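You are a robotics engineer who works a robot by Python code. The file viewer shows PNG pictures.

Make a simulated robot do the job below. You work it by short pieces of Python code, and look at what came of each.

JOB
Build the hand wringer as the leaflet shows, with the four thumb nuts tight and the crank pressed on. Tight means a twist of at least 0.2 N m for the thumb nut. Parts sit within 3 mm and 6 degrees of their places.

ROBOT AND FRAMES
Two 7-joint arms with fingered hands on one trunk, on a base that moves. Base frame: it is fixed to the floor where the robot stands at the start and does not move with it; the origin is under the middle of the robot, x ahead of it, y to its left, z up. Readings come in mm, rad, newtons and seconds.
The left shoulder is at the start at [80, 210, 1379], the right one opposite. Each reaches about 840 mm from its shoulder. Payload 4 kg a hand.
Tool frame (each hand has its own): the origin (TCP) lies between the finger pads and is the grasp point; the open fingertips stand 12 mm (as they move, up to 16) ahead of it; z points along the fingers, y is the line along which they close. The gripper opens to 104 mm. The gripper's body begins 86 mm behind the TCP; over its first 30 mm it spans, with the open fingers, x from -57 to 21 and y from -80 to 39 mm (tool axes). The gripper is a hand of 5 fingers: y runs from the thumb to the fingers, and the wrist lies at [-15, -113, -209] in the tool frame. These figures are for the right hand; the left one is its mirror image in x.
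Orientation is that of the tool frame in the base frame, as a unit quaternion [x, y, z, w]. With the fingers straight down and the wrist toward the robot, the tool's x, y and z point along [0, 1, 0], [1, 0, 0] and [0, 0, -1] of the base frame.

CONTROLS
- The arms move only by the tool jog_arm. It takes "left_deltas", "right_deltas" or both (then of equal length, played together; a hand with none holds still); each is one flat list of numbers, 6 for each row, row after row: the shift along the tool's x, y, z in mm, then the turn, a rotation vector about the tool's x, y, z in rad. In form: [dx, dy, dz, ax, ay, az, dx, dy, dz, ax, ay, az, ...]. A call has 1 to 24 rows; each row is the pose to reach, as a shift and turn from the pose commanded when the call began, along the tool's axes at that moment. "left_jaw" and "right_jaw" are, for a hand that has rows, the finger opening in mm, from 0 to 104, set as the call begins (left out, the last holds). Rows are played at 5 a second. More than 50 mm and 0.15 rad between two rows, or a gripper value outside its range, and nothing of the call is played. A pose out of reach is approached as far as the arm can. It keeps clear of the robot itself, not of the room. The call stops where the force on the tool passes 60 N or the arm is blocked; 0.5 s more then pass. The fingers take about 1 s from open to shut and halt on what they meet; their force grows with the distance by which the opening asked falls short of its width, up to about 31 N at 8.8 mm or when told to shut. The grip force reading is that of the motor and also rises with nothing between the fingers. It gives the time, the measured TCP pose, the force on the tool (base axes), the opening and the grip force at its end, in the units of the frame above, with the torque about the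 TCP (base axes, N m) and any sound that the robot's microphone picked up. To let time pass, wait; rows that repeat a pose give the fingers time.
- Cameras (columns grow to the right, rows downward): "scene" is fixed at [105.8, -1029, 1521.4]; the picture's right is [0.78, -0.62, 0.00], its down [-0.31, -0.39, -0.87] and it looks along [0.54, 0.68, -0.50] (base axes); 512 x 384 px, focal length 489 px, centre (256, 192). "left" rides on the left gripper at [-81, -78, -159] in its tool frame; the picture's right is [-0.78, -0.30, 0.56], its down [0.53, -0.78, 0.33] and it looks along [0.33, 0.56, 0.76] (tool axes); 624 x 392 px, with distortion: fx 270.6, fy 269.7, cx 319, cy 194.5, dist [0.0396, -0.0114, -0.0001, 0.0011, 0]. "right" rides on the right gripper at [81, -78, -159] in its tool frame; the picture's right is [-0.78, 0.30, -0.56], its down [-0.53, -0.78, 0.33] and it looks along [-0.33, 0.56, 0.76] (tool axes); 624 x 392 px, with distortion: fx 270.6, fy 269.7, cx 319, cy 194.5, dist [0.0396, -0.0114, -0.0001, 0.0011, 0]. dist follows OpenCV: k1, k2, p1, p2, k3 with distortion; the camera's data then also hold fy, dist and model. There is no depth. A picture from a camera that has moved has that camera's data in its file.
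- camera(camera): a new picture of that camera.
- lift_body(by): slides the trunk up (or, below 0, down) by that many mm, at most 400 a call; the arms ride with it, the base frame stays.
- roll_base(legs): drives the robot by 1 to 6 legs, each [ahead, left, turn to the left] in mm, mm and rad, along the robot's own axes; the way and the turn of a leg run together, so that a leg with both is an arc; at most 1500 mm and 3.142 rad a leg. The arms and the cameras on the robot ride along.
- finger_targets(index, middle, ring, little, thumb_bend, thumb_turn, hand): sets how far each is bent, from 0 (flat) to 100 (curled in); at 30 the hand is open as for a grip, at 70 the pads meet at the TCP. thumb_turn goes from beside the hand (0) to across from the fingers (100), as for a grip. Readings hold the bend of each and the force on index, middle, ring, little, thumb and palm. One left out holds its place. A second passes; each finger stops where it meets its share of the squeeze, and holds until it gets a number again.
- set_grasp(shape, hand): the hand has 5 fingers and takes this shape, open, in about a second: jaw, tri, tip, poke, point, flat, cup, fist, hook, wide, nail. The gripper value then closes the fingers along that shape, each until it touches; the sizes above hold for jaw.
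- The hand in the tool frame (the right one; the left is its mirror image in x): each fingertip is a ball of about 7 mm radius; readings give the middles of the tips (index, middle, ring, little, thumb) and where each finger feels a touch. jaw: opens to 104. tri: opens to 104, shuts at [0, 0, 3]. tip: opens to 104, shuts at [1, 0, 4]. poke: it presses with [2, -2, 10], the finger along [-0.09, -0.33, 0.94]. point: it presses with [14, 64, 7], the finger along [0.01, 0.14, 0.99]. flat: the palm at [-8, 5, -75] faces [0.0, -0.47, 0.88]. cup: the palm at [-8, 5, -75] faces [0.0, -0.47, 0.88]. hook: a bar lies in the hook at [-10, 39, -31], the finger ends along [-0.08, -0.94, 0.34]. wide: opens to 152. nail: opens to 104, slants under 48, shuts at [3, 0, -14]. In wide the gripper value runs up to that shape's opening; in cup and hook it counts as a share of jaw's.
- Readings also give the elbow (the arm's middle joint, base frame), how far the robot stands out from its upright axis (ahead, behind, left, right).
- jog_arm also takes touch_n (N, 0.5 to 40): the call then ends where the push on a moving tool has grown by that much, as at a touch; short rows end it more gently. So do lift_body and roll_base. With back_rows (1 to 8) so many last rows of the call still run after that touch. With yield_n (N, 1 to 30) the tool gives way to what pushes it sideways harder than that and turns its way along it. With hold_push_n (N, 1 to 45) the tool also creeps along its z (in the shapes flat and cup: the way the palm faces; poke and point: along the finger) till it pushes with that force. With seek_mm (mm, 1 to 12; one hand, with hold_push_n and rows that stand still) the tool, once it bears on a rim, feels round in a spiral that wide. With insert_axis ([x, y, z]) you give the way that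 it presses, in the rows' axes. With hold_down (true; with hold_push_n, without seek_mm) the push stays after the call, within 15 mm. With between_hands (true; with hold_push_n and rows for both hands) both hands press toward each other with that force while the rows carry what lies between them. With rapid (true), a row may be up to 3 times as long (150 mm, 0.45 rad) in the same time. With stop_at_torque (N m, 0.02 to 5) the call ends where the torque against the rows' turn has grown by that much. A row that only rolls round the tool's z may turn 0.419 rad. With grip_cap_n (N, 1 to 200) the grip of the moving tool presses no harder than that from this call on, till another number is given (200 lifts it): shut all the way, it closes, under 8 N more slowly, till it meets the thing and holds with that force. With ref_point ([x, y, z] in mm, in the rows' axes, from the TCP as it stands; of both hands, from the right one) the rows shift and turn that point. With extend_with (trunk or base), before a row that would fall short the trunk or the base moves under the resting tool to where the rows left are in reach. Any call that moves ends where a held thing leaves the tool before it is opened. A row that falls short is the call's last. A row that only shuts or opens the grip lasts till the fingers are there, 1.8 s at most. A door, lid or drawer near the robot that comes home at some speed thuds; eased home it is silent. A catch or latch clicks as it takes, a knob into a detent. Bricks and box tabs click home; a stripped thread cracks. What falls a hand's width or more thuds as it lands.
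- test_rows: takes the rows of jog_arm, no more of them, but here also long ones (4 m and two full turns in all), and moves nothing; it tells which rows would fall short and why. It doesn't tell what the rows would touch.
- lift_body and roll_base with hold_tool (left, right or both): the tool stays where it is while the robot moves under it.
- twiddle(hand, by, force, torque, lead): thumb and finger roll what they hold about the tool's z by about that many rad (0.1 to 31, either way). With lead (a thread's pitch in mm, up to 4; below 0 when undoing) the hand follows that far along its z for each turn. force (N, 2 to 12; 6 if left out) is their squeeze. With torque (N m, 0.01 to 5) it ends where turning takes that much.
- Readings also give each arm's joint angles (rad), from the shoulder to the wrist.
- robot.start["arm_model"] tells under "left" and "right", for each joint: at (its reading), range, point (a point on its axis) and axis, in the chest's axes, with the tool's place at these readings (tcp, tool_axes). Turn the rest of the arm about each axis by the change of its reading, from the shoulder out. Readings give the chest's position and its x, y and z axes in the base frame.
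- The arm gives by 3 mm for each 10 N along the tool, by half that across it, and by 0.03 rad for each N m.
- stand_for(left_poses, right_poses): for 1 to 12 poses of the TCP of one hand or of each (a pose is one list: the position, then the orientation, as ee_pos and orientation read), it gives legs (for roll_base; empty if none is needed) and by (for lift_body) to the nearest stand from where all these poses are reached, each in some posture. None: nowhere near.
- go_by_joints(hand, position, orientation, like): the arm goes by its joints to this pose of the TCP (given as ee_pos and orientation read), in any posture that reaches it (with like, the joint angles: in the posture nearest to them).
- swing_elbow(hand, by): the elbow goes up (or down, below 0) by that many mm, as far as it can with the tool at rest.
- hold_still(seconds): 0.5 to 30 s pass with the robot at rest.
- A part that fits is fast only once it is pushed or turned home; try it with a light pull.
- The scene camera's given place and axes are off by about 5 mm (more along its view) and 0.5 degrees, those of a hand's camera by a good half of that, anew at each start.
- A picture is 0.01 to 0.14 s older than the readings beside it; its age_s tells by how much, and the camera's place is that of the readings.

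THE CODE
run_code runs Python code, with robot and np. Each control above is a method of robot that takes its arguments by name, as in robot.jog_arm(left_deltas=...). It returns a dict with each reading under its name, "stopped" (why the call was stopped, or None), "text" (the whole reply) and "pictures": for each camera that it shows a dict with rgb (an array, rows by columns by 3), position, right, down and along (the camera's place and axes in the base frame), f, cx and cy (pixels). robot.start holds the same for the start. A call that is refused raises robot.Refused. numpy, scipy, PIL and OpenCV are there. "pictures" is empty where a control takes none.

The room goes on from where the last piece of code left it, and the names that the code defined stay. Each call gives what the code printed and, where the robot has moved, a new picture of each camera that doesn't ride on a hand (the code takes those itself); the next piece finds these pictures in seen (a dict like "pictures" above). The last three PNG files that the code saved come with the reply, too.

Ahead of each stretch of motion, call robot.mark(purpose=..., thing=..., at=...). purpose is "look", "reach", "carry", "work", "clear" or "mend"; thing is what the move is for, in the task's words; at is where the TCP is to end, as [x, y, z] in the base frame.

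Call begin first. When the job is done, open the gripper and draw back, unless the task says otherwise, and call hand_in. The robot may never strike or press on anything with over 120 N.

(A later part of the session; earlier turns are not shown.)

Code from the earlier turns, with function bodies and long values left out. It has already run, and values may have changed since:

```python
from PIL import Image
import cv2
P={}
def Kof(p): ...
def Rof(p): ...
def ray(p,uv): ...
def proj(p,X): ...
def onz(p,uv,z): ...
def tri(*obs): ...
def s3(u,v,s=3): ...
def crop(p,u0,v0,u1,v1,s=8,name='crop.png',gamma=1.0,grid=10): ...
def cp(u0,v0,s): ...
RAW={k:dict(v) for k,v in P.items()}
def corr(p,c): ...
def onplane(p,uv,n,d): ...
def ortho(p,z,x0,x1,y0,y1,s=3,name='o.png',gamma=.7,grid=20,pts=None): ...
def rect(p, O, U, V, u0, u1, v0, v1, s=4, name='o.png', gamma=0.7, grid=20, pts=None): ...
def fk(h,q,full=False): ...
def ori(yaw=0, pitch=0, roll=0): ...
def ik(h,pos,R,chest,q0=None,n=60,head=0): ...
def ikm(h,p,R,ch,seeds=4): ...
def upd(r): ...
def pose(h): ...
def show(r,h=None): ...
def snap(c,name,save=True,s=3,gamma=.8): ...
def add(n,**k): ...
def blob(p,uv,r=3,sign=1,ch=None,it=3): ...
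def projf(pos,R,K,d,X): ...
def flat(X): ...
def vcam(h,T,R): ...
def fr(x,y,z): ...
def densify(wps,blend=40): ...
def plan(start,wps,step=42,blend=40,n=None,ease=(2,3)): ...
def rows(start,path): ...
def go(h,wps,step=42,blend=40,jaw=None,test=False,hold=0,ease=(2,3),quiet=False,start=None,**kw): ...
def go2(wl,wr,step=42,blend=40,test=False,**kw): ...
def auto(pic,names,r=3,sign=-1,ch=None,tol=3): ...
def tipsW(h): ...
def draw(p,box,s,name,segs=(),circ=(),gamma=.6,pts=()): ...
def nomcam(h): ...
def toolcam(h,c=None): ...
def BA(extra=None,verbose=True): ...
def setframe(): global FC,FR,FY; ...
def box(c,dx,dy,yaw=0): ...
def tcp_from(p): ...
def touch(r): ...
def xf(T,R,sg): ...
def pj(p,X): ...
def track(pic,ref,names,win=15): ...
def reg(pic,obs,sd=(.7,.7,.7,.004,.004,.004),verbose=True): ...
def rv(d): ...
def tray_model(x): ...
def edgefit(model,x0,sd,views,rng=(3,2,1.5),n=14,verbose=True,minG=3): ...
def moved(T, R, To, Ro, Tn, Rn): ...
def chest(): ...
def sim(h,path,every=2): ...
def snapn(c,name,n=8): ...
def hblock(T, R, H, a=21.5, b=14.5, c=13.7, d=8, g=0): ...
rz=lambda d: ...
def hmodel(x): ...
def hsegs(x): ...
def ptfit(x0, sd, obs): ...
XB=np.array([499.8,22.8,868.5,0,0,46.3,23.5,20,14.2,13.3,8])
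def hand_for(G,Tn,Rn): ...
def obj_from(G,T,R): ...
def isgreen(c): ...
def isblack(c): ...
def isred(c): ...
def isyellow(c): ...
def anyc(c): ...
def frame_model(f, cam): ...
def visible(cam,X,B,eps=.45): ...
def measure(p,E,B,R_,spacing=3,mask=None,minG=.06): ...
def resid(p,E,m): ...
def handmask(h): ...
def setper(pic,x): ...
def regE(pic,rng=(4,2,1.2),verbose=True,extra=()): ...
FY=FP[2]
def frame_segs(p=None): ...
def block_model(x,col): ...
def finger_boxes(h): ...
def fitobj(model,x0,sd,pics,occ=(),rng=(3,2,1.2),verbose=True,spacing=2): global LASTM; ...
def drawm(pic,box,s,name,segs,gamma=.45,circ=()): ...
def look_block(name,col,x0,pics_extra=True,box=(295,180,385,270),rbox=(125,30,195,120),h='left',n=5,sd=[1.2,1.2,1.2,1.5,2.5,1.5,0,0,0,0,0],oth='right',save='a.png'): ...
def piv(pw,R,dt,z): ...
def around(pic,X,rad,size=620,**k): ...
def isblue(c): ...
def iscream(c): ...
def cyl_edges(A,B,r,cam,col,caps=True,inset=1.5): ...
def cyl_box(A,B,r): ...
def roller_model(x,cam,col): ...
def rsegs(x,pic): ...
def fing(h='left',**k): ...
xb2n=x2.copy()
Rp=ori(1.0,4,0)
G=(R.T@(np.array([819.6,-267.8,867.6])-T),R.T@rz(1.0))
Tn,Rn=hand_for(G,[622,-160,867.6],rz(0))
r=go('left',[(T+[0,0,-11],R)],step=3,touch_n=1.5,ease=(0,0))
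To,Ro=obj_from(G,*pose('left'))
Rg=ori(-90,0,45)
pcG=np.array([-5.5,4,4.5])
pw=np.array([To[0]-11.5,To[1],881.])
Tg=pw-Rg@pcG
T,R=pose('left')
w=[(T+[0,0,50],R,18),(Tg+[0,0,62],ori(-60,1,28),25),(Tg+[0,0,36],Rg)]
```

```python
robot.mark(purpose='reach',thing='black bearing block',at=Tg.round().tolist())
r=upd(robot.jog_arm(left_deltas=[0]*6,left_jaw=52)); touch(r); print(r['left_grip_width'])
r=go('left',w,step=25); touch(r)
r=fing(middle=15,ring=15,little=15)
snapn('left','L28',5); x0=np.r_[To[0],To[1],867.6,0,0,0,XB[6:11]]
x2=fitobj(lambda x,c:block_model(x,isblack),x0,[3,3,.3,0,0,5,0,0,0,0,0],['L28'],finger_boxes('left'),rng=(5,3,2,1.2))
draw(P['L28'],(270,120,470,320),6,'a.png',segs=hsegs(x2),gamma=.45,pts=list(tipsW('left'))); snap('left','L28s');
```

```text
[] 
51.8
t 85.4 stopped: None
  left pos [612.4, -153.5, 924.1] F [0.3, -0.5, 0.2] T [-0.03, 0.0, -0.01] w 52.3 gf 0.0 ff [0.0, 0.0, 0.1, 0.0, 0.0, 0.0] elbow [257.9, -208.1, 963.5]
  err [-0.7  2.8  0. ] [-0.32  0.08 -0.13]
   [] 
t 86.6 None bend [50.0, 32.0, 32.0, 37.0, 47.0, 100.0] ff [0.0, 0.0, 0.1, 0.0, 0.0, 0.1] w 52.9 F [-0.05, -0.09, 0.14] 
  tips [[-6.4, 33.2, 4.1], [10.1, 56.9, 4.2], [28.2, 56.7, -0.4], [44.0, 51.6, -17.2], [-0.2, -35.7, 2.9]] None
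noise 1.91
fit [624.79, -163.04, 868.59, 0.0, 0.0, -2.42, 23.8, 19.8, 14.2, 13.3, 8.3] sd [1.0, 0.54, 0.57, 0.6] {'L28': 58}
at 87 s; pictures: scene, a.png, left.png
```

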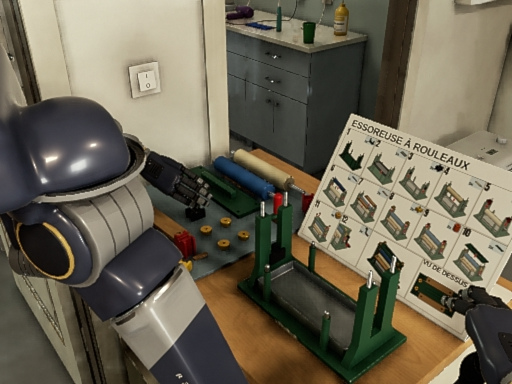

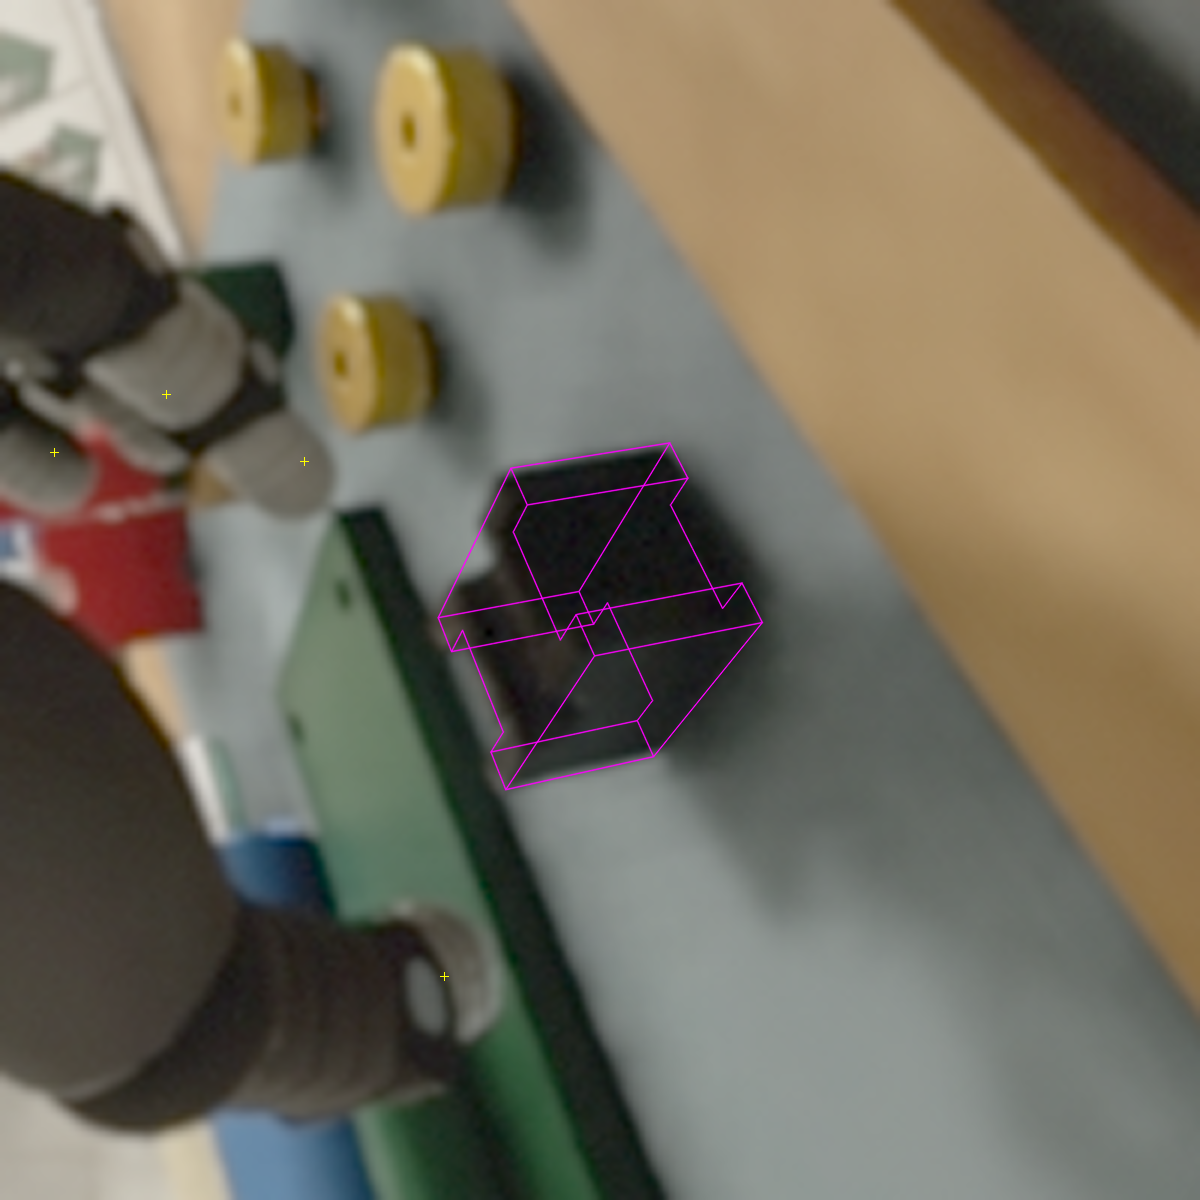

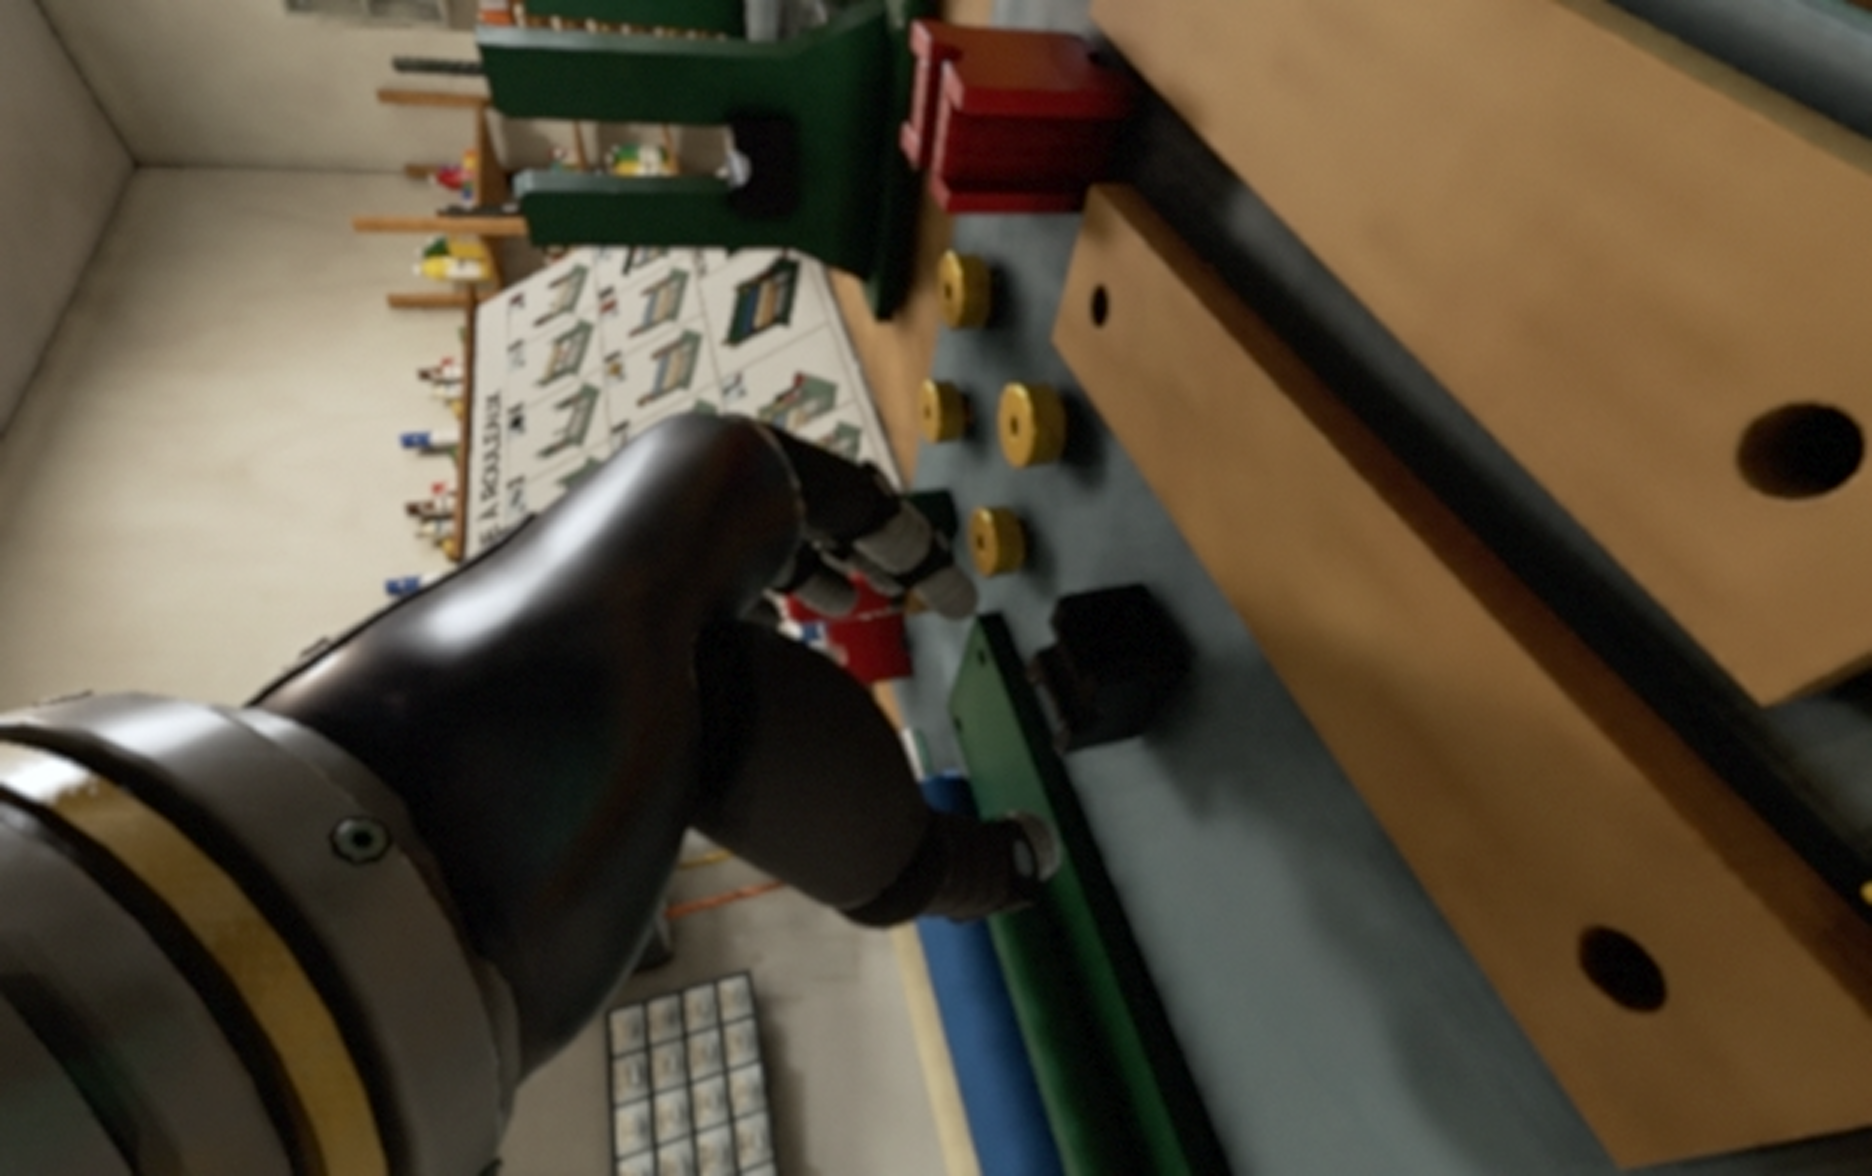

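```python
xb=x2.copy(); xb[2]=867.8; xb[1]=-162.6
Rg=ori(-92,0,45); pcG=np.array([-4.8,6,4.5]); pw=xb[:3]+rz(xb[5])@np.array([-11.3,0,13.3]); Tg=pw-Rg@pcG; print(Tg)
robot.mark(purpose='reach',thing='black bearing block',at=Tg.round().tolist())
r=go('left',[(Tg+[0,0,20],Rg,10),(Tg,Rg)],step=9,touch_n=3); touch(r); print(r['left_bend'],r['left_fingertips']); print(tipsW('left').round(1))
snapn('left','L29',5)
x2=fitobj(lambda x,c:block_model(x,isblack),xb,[2,2,.3,0,0,3,0,0,0,0,0],['L29'],finger_boxes('left'))
draw(P['L29'],(270,120,470,320),6,'a.png',segs=hsegs(x2),gamma=.45,pts=list(tipsW('left')));
print(((tipsW('left')-x2[:3])@rz(x2[5])).round(1))
```

```text
[ 613.91939505 -156.13295307  887.67609307]
t 88.9 stopped: None
  left pos [614.2, -157.2, 888.3] F [-0.2, -0.1, 0.5] T [0.0, -0.02, 0.01] w 52.9 gf 0.0 ff [0.0, 0.0, 0.0, 0.1, 0.0, 0.0] elbow [241.9, -205.3, 961.9]
  err [ 0.3 -1.1  0.6] [0.28 0.07 0.13]
   [] 
[50.0, 15.0, 15.0, 15.0, 54.0, 99.0] [[-6.4, 33.2, 4.1], [11.3, 85.1, -2.9], [29.5, 79.7, -9.2], [47.8, 68.6, -27.3], [-0.2, -35.7, 2.9]]
[[ 611.5 -190.3  880.7]
 [ 617.4 -242.5  897.9]
 [ 626.  -237.5  915.3]
 [ 626.5 -226.5  941.1]
 [ 617.3 -121.6  886.3]]
noise 5.34
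fit [628.87, -164.58, 867.76, 0.0, 0.0, -0.01, 23.8, 19.8, 14.2, 13.3, 8.3] sd [0.97, 0.56, 0.27, 0.85] {'L29': 51}
[[-17.4 -25.7  13. ]
 [-11.5 -77.9  30.2]
 [ -2.9 -72.9  47.5]
 [ -2.3 -61.9  73.3]
 [-11.6  43.   18.5]]
at 89 s; pictures: scene, a.png
```

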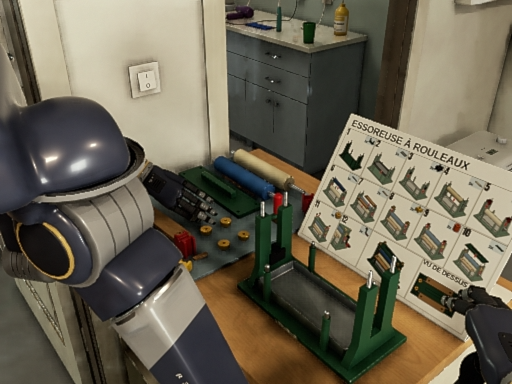

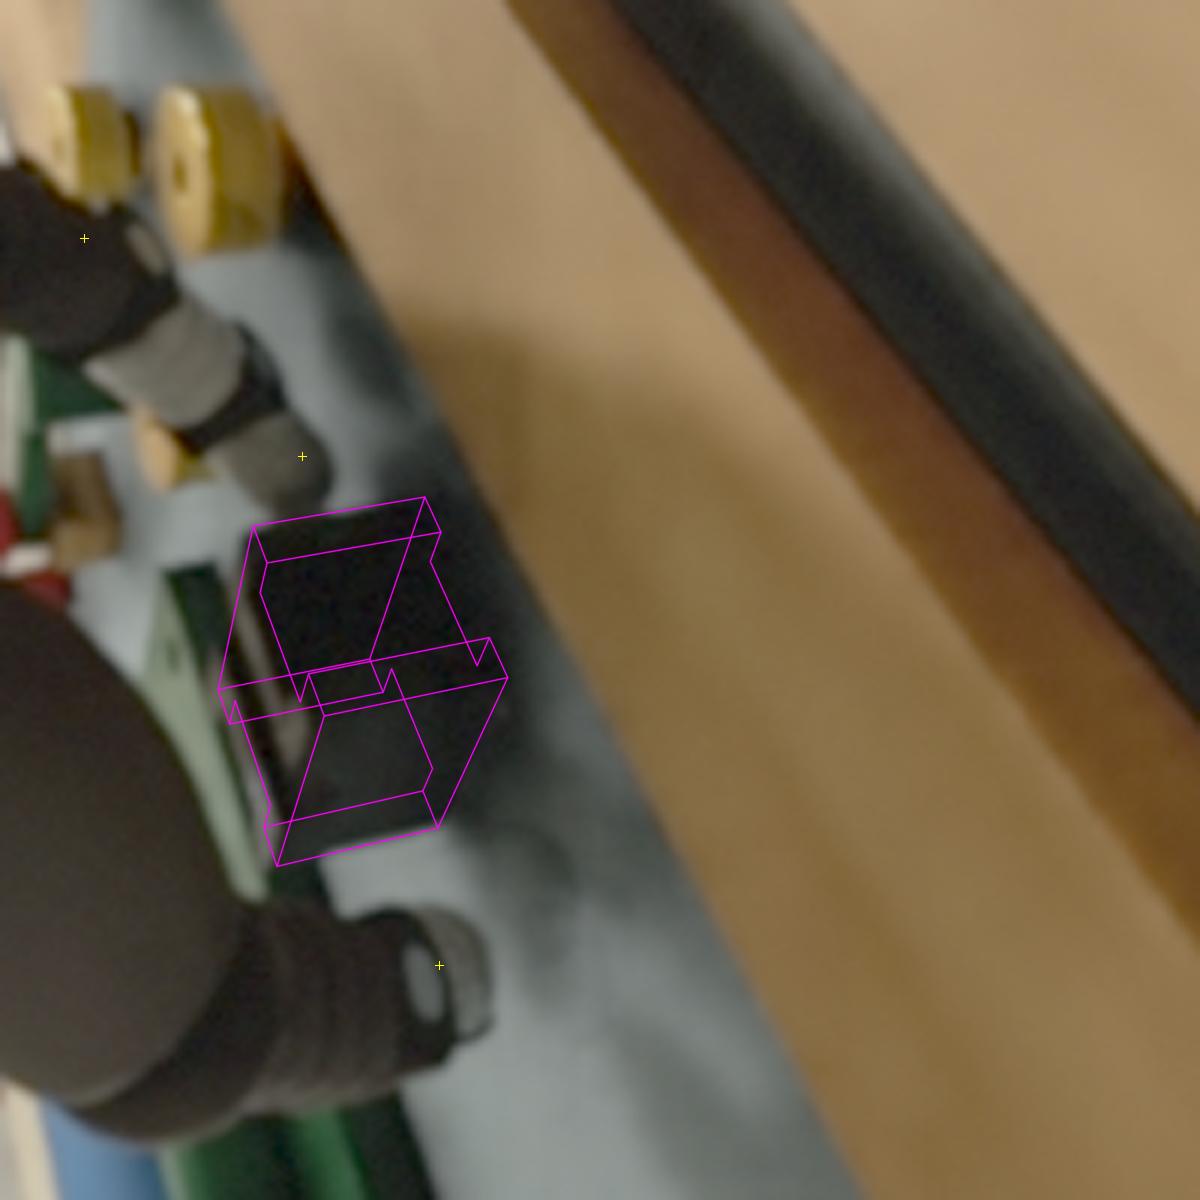

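```python
snapn('left','L29',6); snapn('scene','S3',6)
x2=fitobj(lambda x,c:block_model(x,isblack),xb,[2,2,.3,0,0,3,0,0,0,0,0],['L28','L29'],finger_boxes('left'))
print(((tipsW('left')-x2[:3])@rz(x2[5])).round(1))
a=draw(P['L29'],(290,180,380,300),9,None,segs=hsegs(x2),gamma=.4,pts=list(tipsW('left')))
b=cv2.resize(around('S3',x2[:3],60,segs=hsegs(x2),pts=list(tipsW('left')),gamma=.5),(1080,1080))
Image.fromarray(np.hstack([a,b])).save('a.png')
```

```text
noise 2.09
noise 0.8
fit [624.86, -162.81, 868.79, 0.0, 0.0, -2.09, 23.8, 19.8, 14.2, 13.3, 8.3] sd [0.68, 0.39, 0.31, 0.55] {'L28': 58, 'L29': 51}
[[-12.4 -28.   11.9]
 [ -4.6 -79.9  29.1]
 [  3.8 -74.6  46.5]
 [  4.  -63.6  72.3]
 [ -9.1  40.9  17.5]]
S3 cp(173,191,12.917)
at 89 s; pictures: a.png
```

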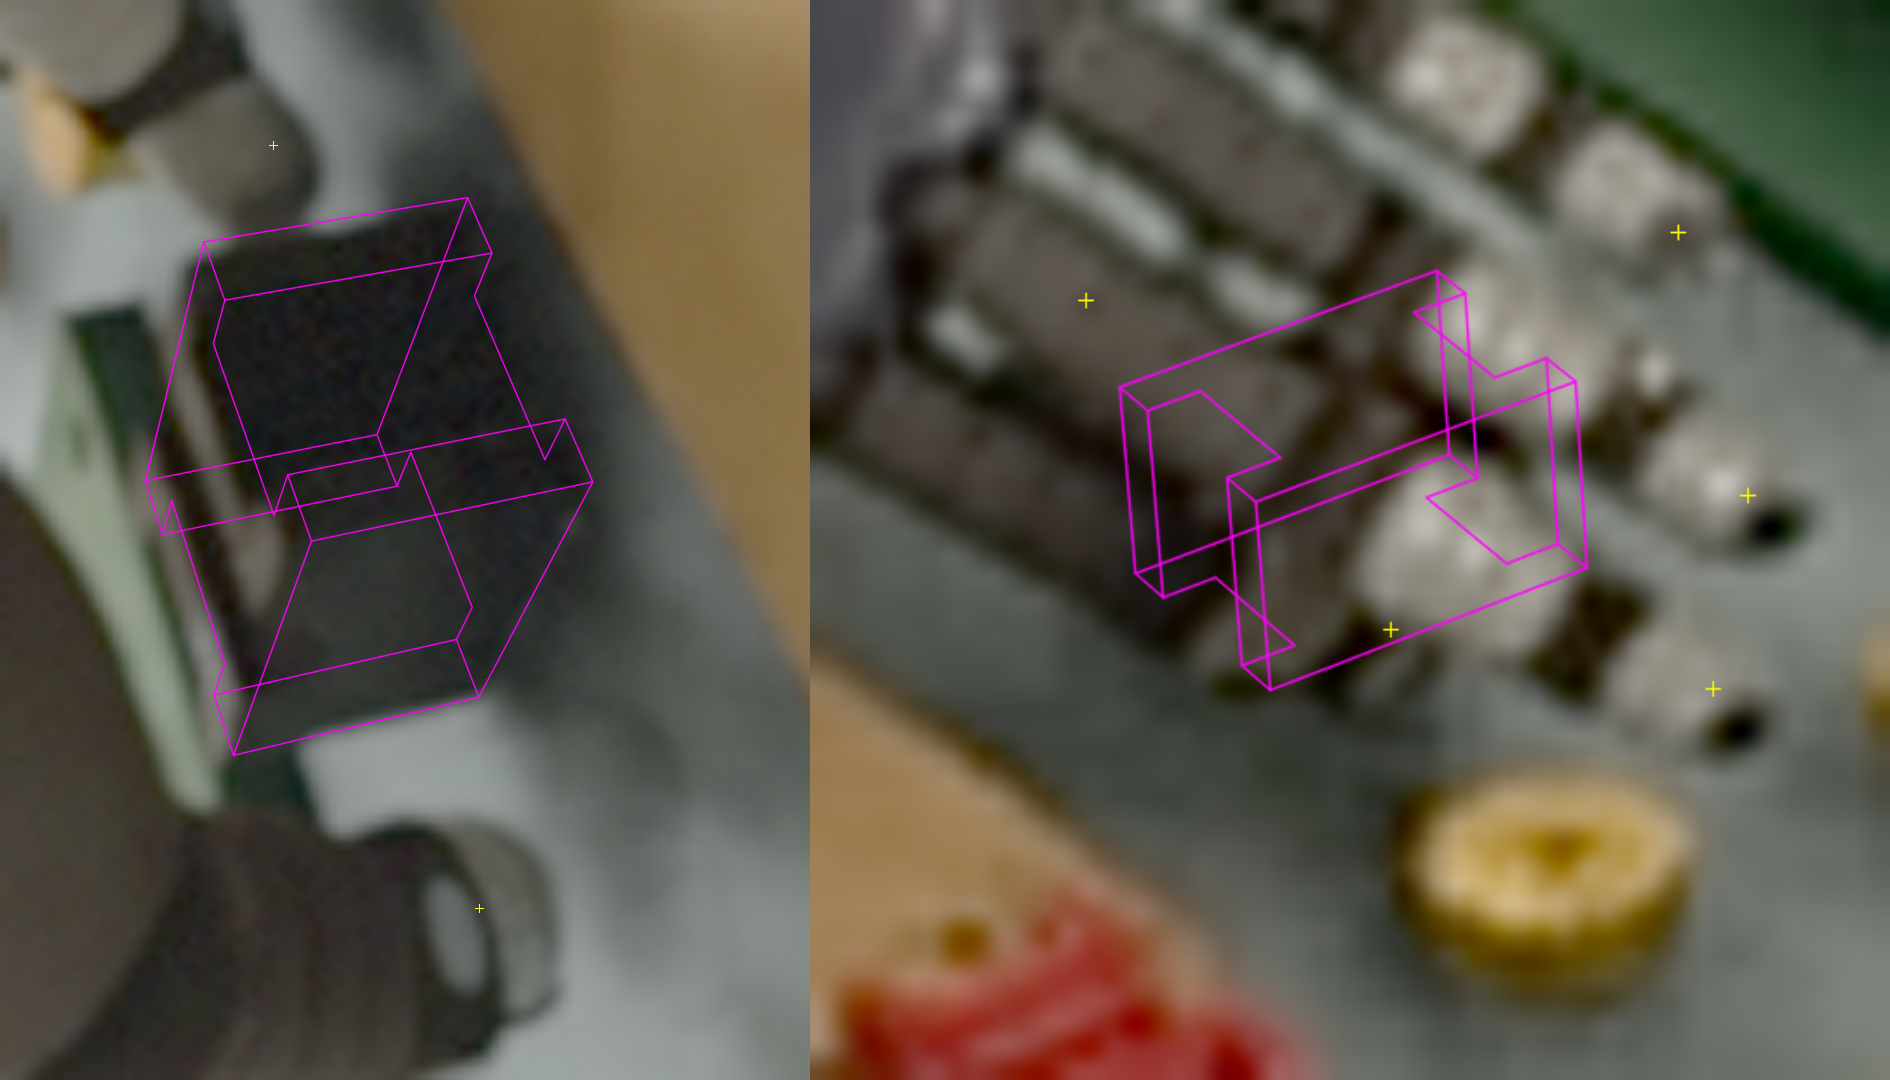

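```python
r=fing(index=70,thumb_bend=75)
if min(r['left_finger forces'][0],r['left_finger forces'][4])<2:
    r=upd(robot.hold_still(seconds=0.8)); show(r,'left'); touch(r); print(r['left_bend'],r['left_fingertips'])
snapn('left','L30',5)
x3=fitobj(lambda x,c:block_model(x,isblack),x2,[1,4,.3,0,0,4,0,0,0,0,0],['L30'],finger_boxes('left'),rng=(5,3,2,1.2))
print(((tipsW('left')-x3[:3])@rz(x3[5])).round(1))
draw(P['L30'],(290,180,380,300),9,'a.png',segs=hsegs(x3),gamma=.4,pts=list(tipsW('left')));
```

```text
t 90.2 None bend [51.0, 15.0, 15.0, 15.0, 67.0, 99.0] ff [3.3, 0.1, 0.0, 0.1, 3.9, 0.0] w 24.9 F [-0.28, 0.21, 0.5] 
  tips [[-8.5, 28.9, 5.9], [11.3, 85.1, -2.9], [29.5, 79.7, -9.2], [47.8, 68.6, -27.3], [-3.0, -9.6, 2.3]] [[-8.1, 23.4, 6.0], None, None, None, [-3.3, -4.2, 3.2]]
noise 3.59
fit [624.53, -165.1, 871.6, 0.0, 0.0, 10.15, 23.8, 19.8, 14.2, 13.3, 8.3] sd [1.05, 0.7, 0.4, 1.85] {'L30': 35}
[[-17.  -18.9   8.2]
 [-21.1 -75.6  28.1]
 [-11.7 -72.1  45.5]
 [ -9.3 -61.4  71.2]
 [ -7.7  18.5  14.8]]
at 90 s; pictures: scene, a.png
```

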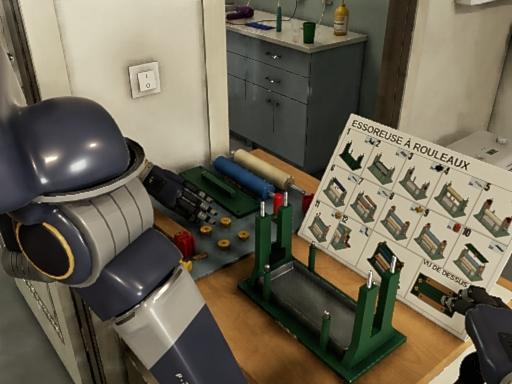

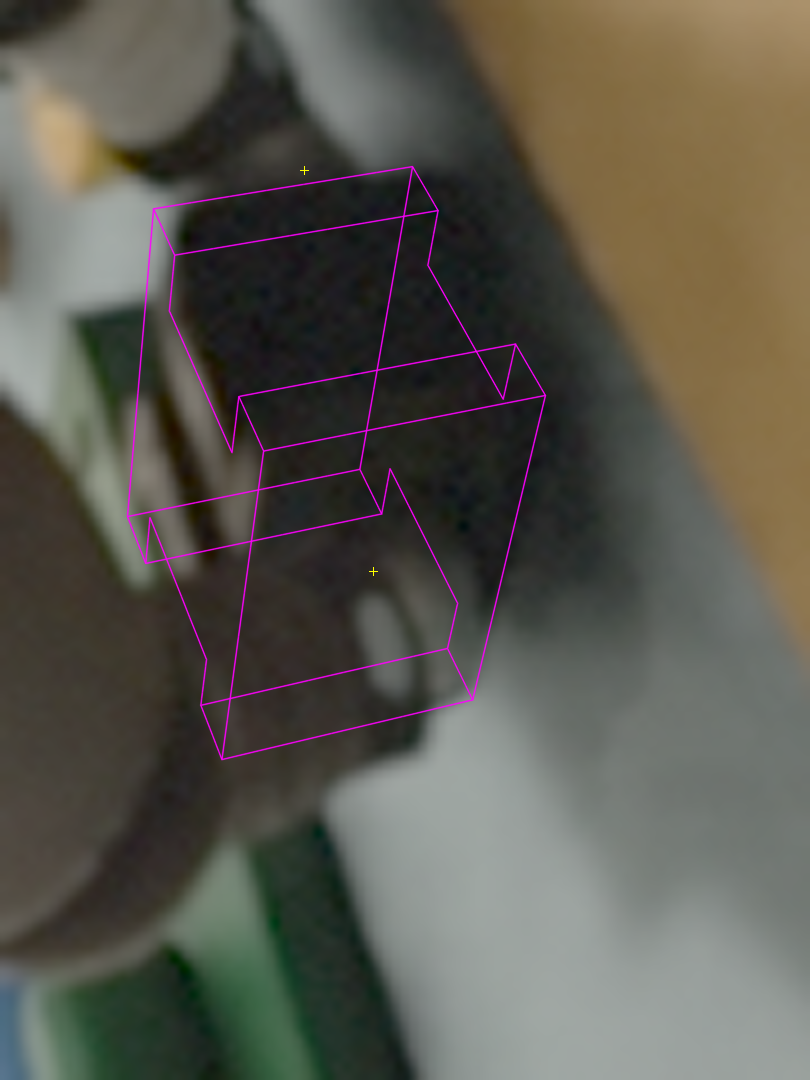

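```python
T,R=pose('left'); xb=x2.copy(); xb[2]=867.8
cy=(R.T@(xb[:3]+rz(xb[5])@np.array([-11,0,13])-T))[1]; xb[:3]+=R[:,1]*(9.6-cy); xb[5]=-2
G=(R.T@(xb[:3]-T),R.T@rz(xb[5])); print(G[0])
Tn,Rn=hand_for(G,fr(0,-124.9,1040),rz(FY))
robot.mark(purpose='carry',thing='black bearing block',at=Tn.round().tolist())
w=[(T+[0,0,45],R,25),(np.array([612,-330,Tn[2]+48]),Rn,70),(Tn+[0,0,45],Rn,25),(Tn+[0,0,22],Rn)]
go('left',w,step=42,test=True)
pcT=np.array([-5.7,9.6,4.6]); pw=Tn+Rn@pcT
for dt,z in((0,1021),(15,998),(15,945)):
    p_,R_=piv(pw,Rn,dt,z); print(p_.round(),ikm('left',p_,R_,chest())[1:])
r=go('left',w,step=42); touch(r)
x=look_block('L31',isblack,XB,rbox=(195,95,275,185))
```

```text
[-7.86024424  9.70524961 23.62271834]
19 rows; every row is in reach
left fingertips at the last pose, as now bent (base frame): [[606.0, -717.0, 1073.0], [613.0, -773.0, 1093.0], [622.0, -769.0, 1110.0], [623.0, -757.0, 1136.0], [607.0, -678.0, 1079.0]]
[ 609. -689. 1028.] (np.float64(1.9496716423044236e-13), np.float64(0.8979451452625751), array([ 378.04435086, -331.57630662, 1039.86760782]))
[ 607. -689. 1005.] (np.float64(1.0523902394321934e-13), np.float64(1.0890375114815916), array([ 353.52901904, -308.07179506, 1012.60374462]))
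[ 607. -689.  952.] (np.float64(2.4848118590379764e-13), np.float64(1.0876777379616767), array([ 342.67560975, -297.34790135, 1002.7520415 ]))
t 94.4 stopped: None
  left pos [607.1, -688.6, 1082.5] F [0.5, -0.1, -1.0] T [0.0, 0.03, 0.03] w 24.8 gf 4.0 ff [3.5, 0.1, 0.0, 0.0, 3.6, 0.0] elbow [342.1, -373.9, 1049.9]
  err [-1.6  0.6 -1.8] [-0.04 -0.37 -0.09]
   ['left_touch: [[-8.9, 24.8, 5.8], -, -, -, [-4.3, -2.9, 4.7]]'] 
noise 12.78
L31 n 168 mad 0.31 [0.8352, -1.2873, -1.3067, 0.0003, -0.0002, -0.0006]
noise 5.47
L31r n 321 mad 0.27 [-1.4685, -1.365, 0.0187, -0.0021, -0.0018, 0.0017]
pred [  -2.3 -124.7 1060.4] [ 0.1 -0.3 -0.2]
fit [614.09, -697.53, 1060.39, 4.3, 5.9, 9.13, 23.8, 19.8, 14.2, 13.3, 8.3] sd [0.26, 0.27, 0.15, 0.78, 0.61, 0.76] {'L31': 58, 'L31r': 43}
in frame [  -5.7 -123.6 1060.4] [4.3 5.9 9.4]
at 94 s; pictures: scene
```

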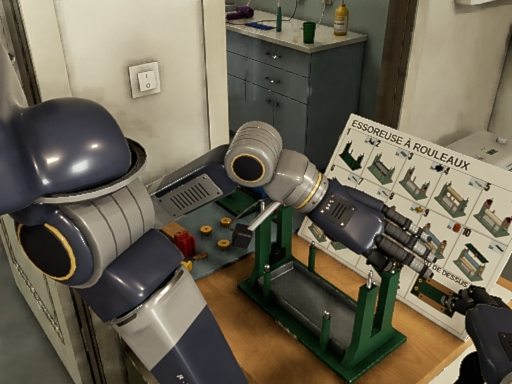

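```python
def snapn(c,name,n=8):
    prev=robot.camera(camera=c)['pictures'][c]['rgb'].astype(float)
    for _ in range(6):
        cur=robot.camera(camera=c)['pictures'][c]['rgb'].astype(float)
        if np.abs(cv2.blur(cur-prev,(3,3))).mean()<1.3: break
        prev=cur
    acc=[cur]+[robot.camera(camera=c)['pictures'][c]['rgb'].astype(float) for _ in range(n-2)]
    p=snap(c,name,False); a=(np.sum(acc,0)+p['rgb'])/(len(acc)+1); RAW[name]['rgb']=a; P[name]['rgb']=a; globals()[name]=P[name]
    d=np.abs(acc[0]-acc[-1]).mean()
    if d>3: print('noise',d.round(2))
    return P[name]
print(pj(P['L31r'],x[:3]))
x=look_block('L31',isblack,XB,rbox=(195,95,275,185),sd=[2,2,2,4,4,6,0,0,0,0,0],save='b.png')
snap('right','R13');
```

```text
[254.93302117 134.74599429]
L31 n 168 mad 0.31 [0.8126, -1.1411, -1.2025, -0.0003, -0.0003, -0.0008]
noise 3.53
L31r n 322 mad 0.27 [-1.4895, -1.2769, -0.0005, -0.0023, -0.0019, 0.0016]
pred [  -2.2 -124.7 1060.4] [ 0.1 -0.3 -0.2]
fit [614.08, -697.45, 1060.46, 4.45, 5.75, 9.04, 23.8, 19.8, 14.2, 13.3, 8.3] sd [0.26, 0.25, 0.17, 0.83, 0.68, 0.74] {'L31': 55, 'L31r': 44}
in frame [  -5.7 -123.6 1060.5] [4.4 5.8 9.3]
at 94 s; pictures: right.png
```

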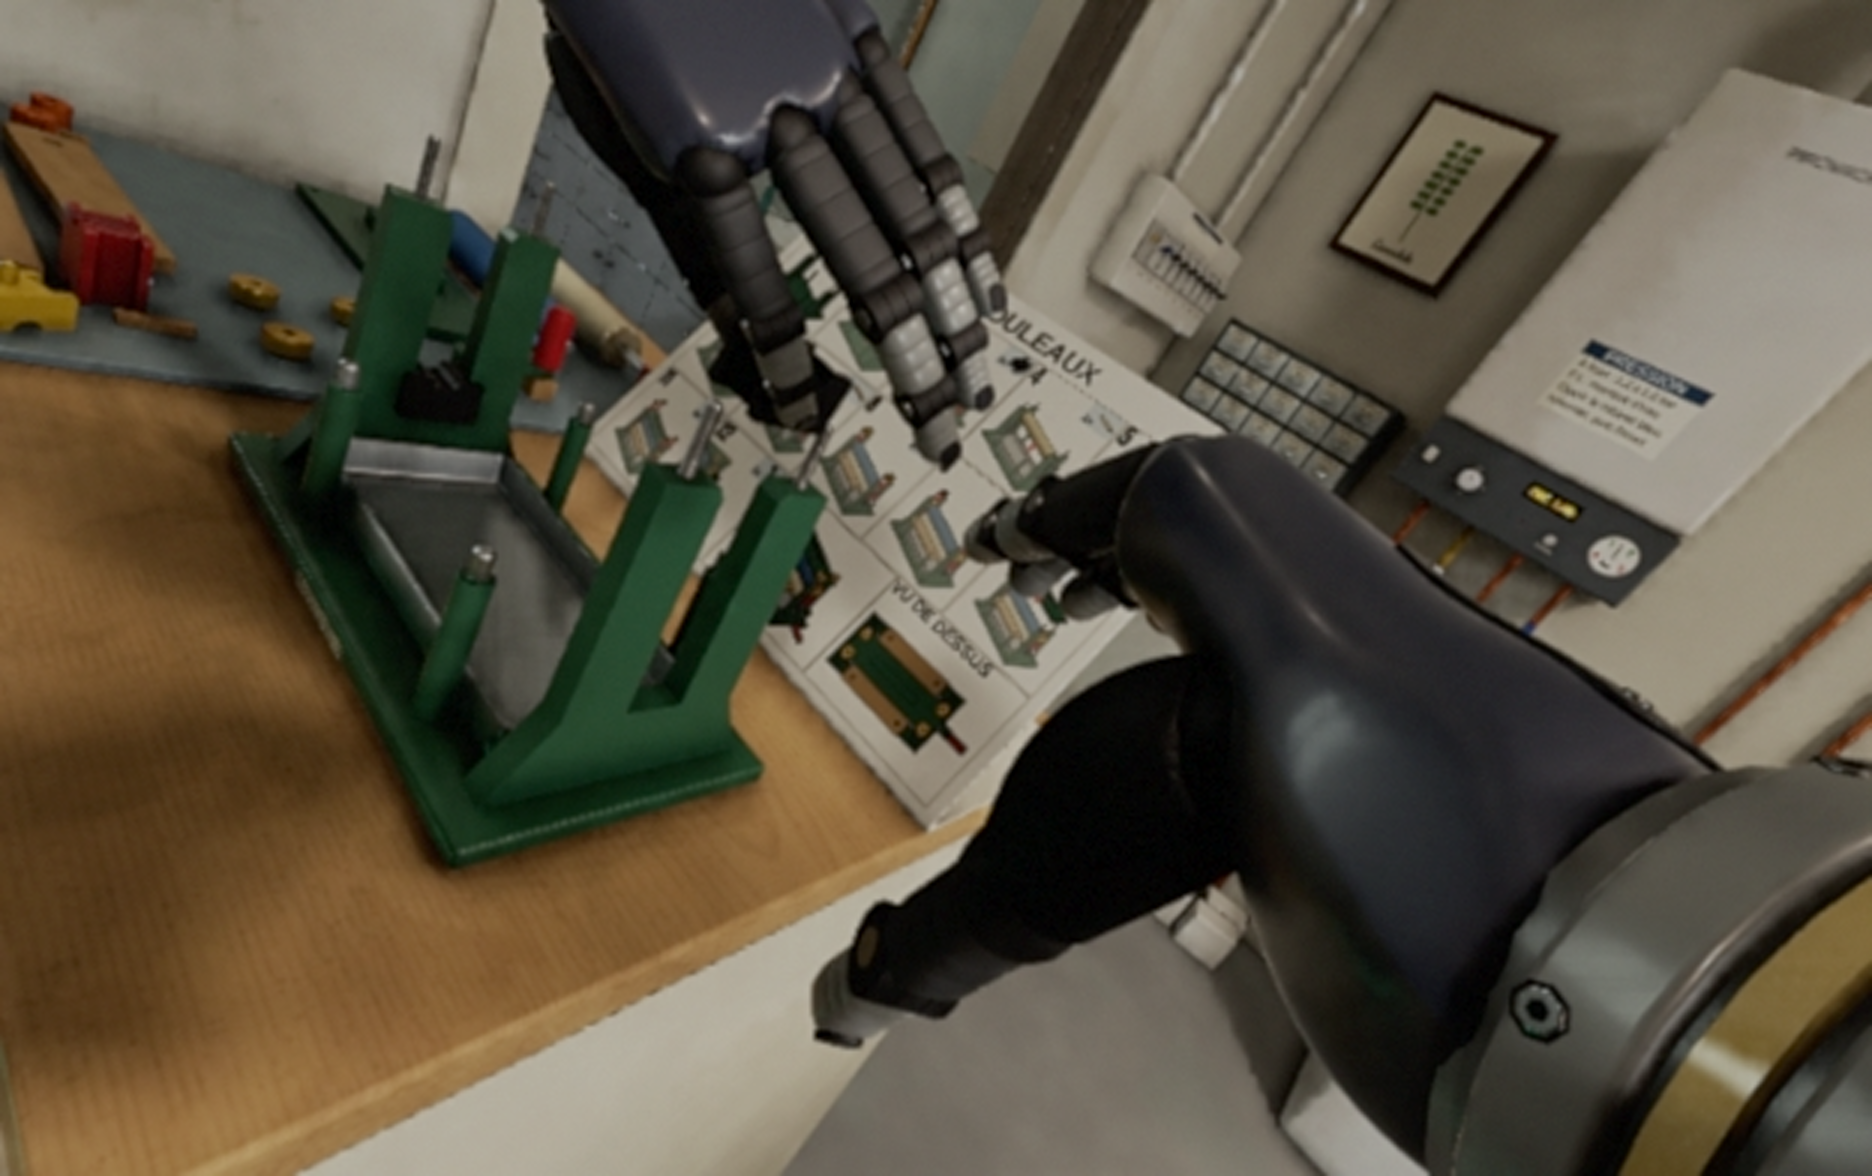

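```python
ims=[drawm('L31',(295,180,385,270),11,None,frame_segs()+hsegs(x),gamma=.38),drawm('R13' if 0 else 'L31r',(215,90,305,180),11,None,frame_segs()+hsegs(x))]
Image.fromarray(np.hstack(ims)).save('b.png')
```

```text
at 94 s; pictures: b.png
```

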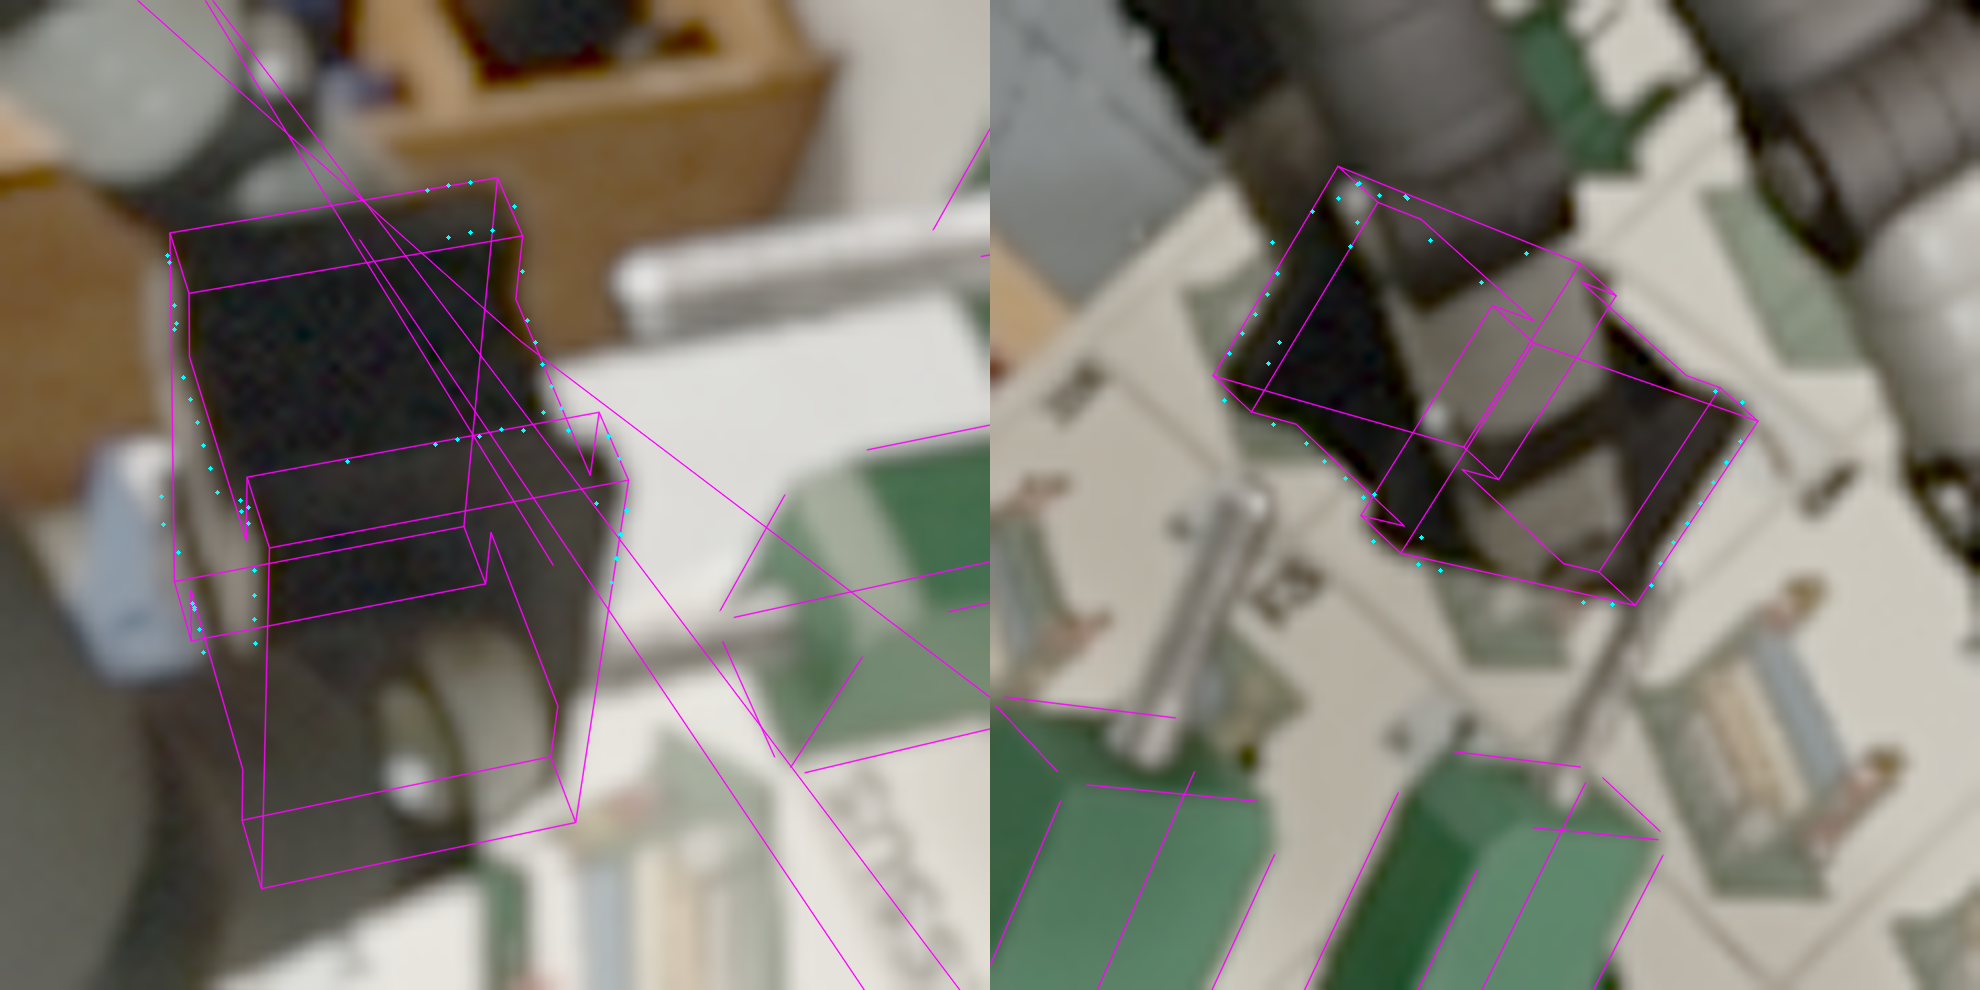

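```python
def setG(x,pic):
    global G
    T,R=tcp_from(P[pic]); G=(R.T@(x[:3]-T),R.T@rv(x[3:6]))
def corr_to(x,Tn,Rn,h='left'):
    # hand pose (in reading coordinates) that moves the measured object x to (Tn,Rn)
    T,R=pose(h); return moved(T,R,x[:3],rv(x[3:6]),Tn,Rn)
setG(x,'L31')
Tn,Rn=corr_to(x,fr(0,-124.9,1035),rz(FY)); print(Tn,pose('left')[0])
r=go('left',[(Tn+[0,0,21],Rn,6),(Tn,Rn)],step=7,touch_n=2); touch(r)
x=look_block('L32',isblack,XB,rbox=(205,105,275,195),save='b.png')
```

```text
[ 612.33918372 -687.12898635 1055.51127668] [ 607.1 -688.6 1082.5]
t 97.1 stopped: None
  left pos [612.7, -688.1, 1055.9] F [-0.5, -0.2, -0.8] T [0.01, 0.01, 0.0] w 24.8 gf 3.1 ff [3.5, 0.1, 0.0, 0.1, 3.5, 0.1] elbow [337.3, -338.8, 1021.2]
  err [ 0.4 -1.   0.4] [-0.03  0.16  0.11]
   ['left_touch: [[-9.1, 25.7, 5.6], -, -, -, [-4.1, -3.2, 4.1]]'] 
L32 n 182 mad 0.37 [0.7976, -0.2652, -1.2233, -0.0029, -0.0025, -0.0033]
L32r n 310 mad 0.27 [-1.7285, -0.8935, 0.1457, -0.0036, -0.0022, 0.0014]
pred [ 7.0000e-01 -1.2450e+02  1.0348e+03] [ 0.2  0.2 -0.6]
fit [620.15, -697.78, 1035.21, 0.23, 1.53, -0.68, 23.8, 19.8, 14.2, 13.3, 8.3] sd [0.3, 0.26, 0.14, 0.64, 0.51, 0.85] {'L32': 59, 'L32r': 43}
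in frame [ 4.0000e-01 -1.2390e+02  1.0352e+03] [ 0.2  1.5 -0.4]
at 97 s; pictures: scene, b.png
```

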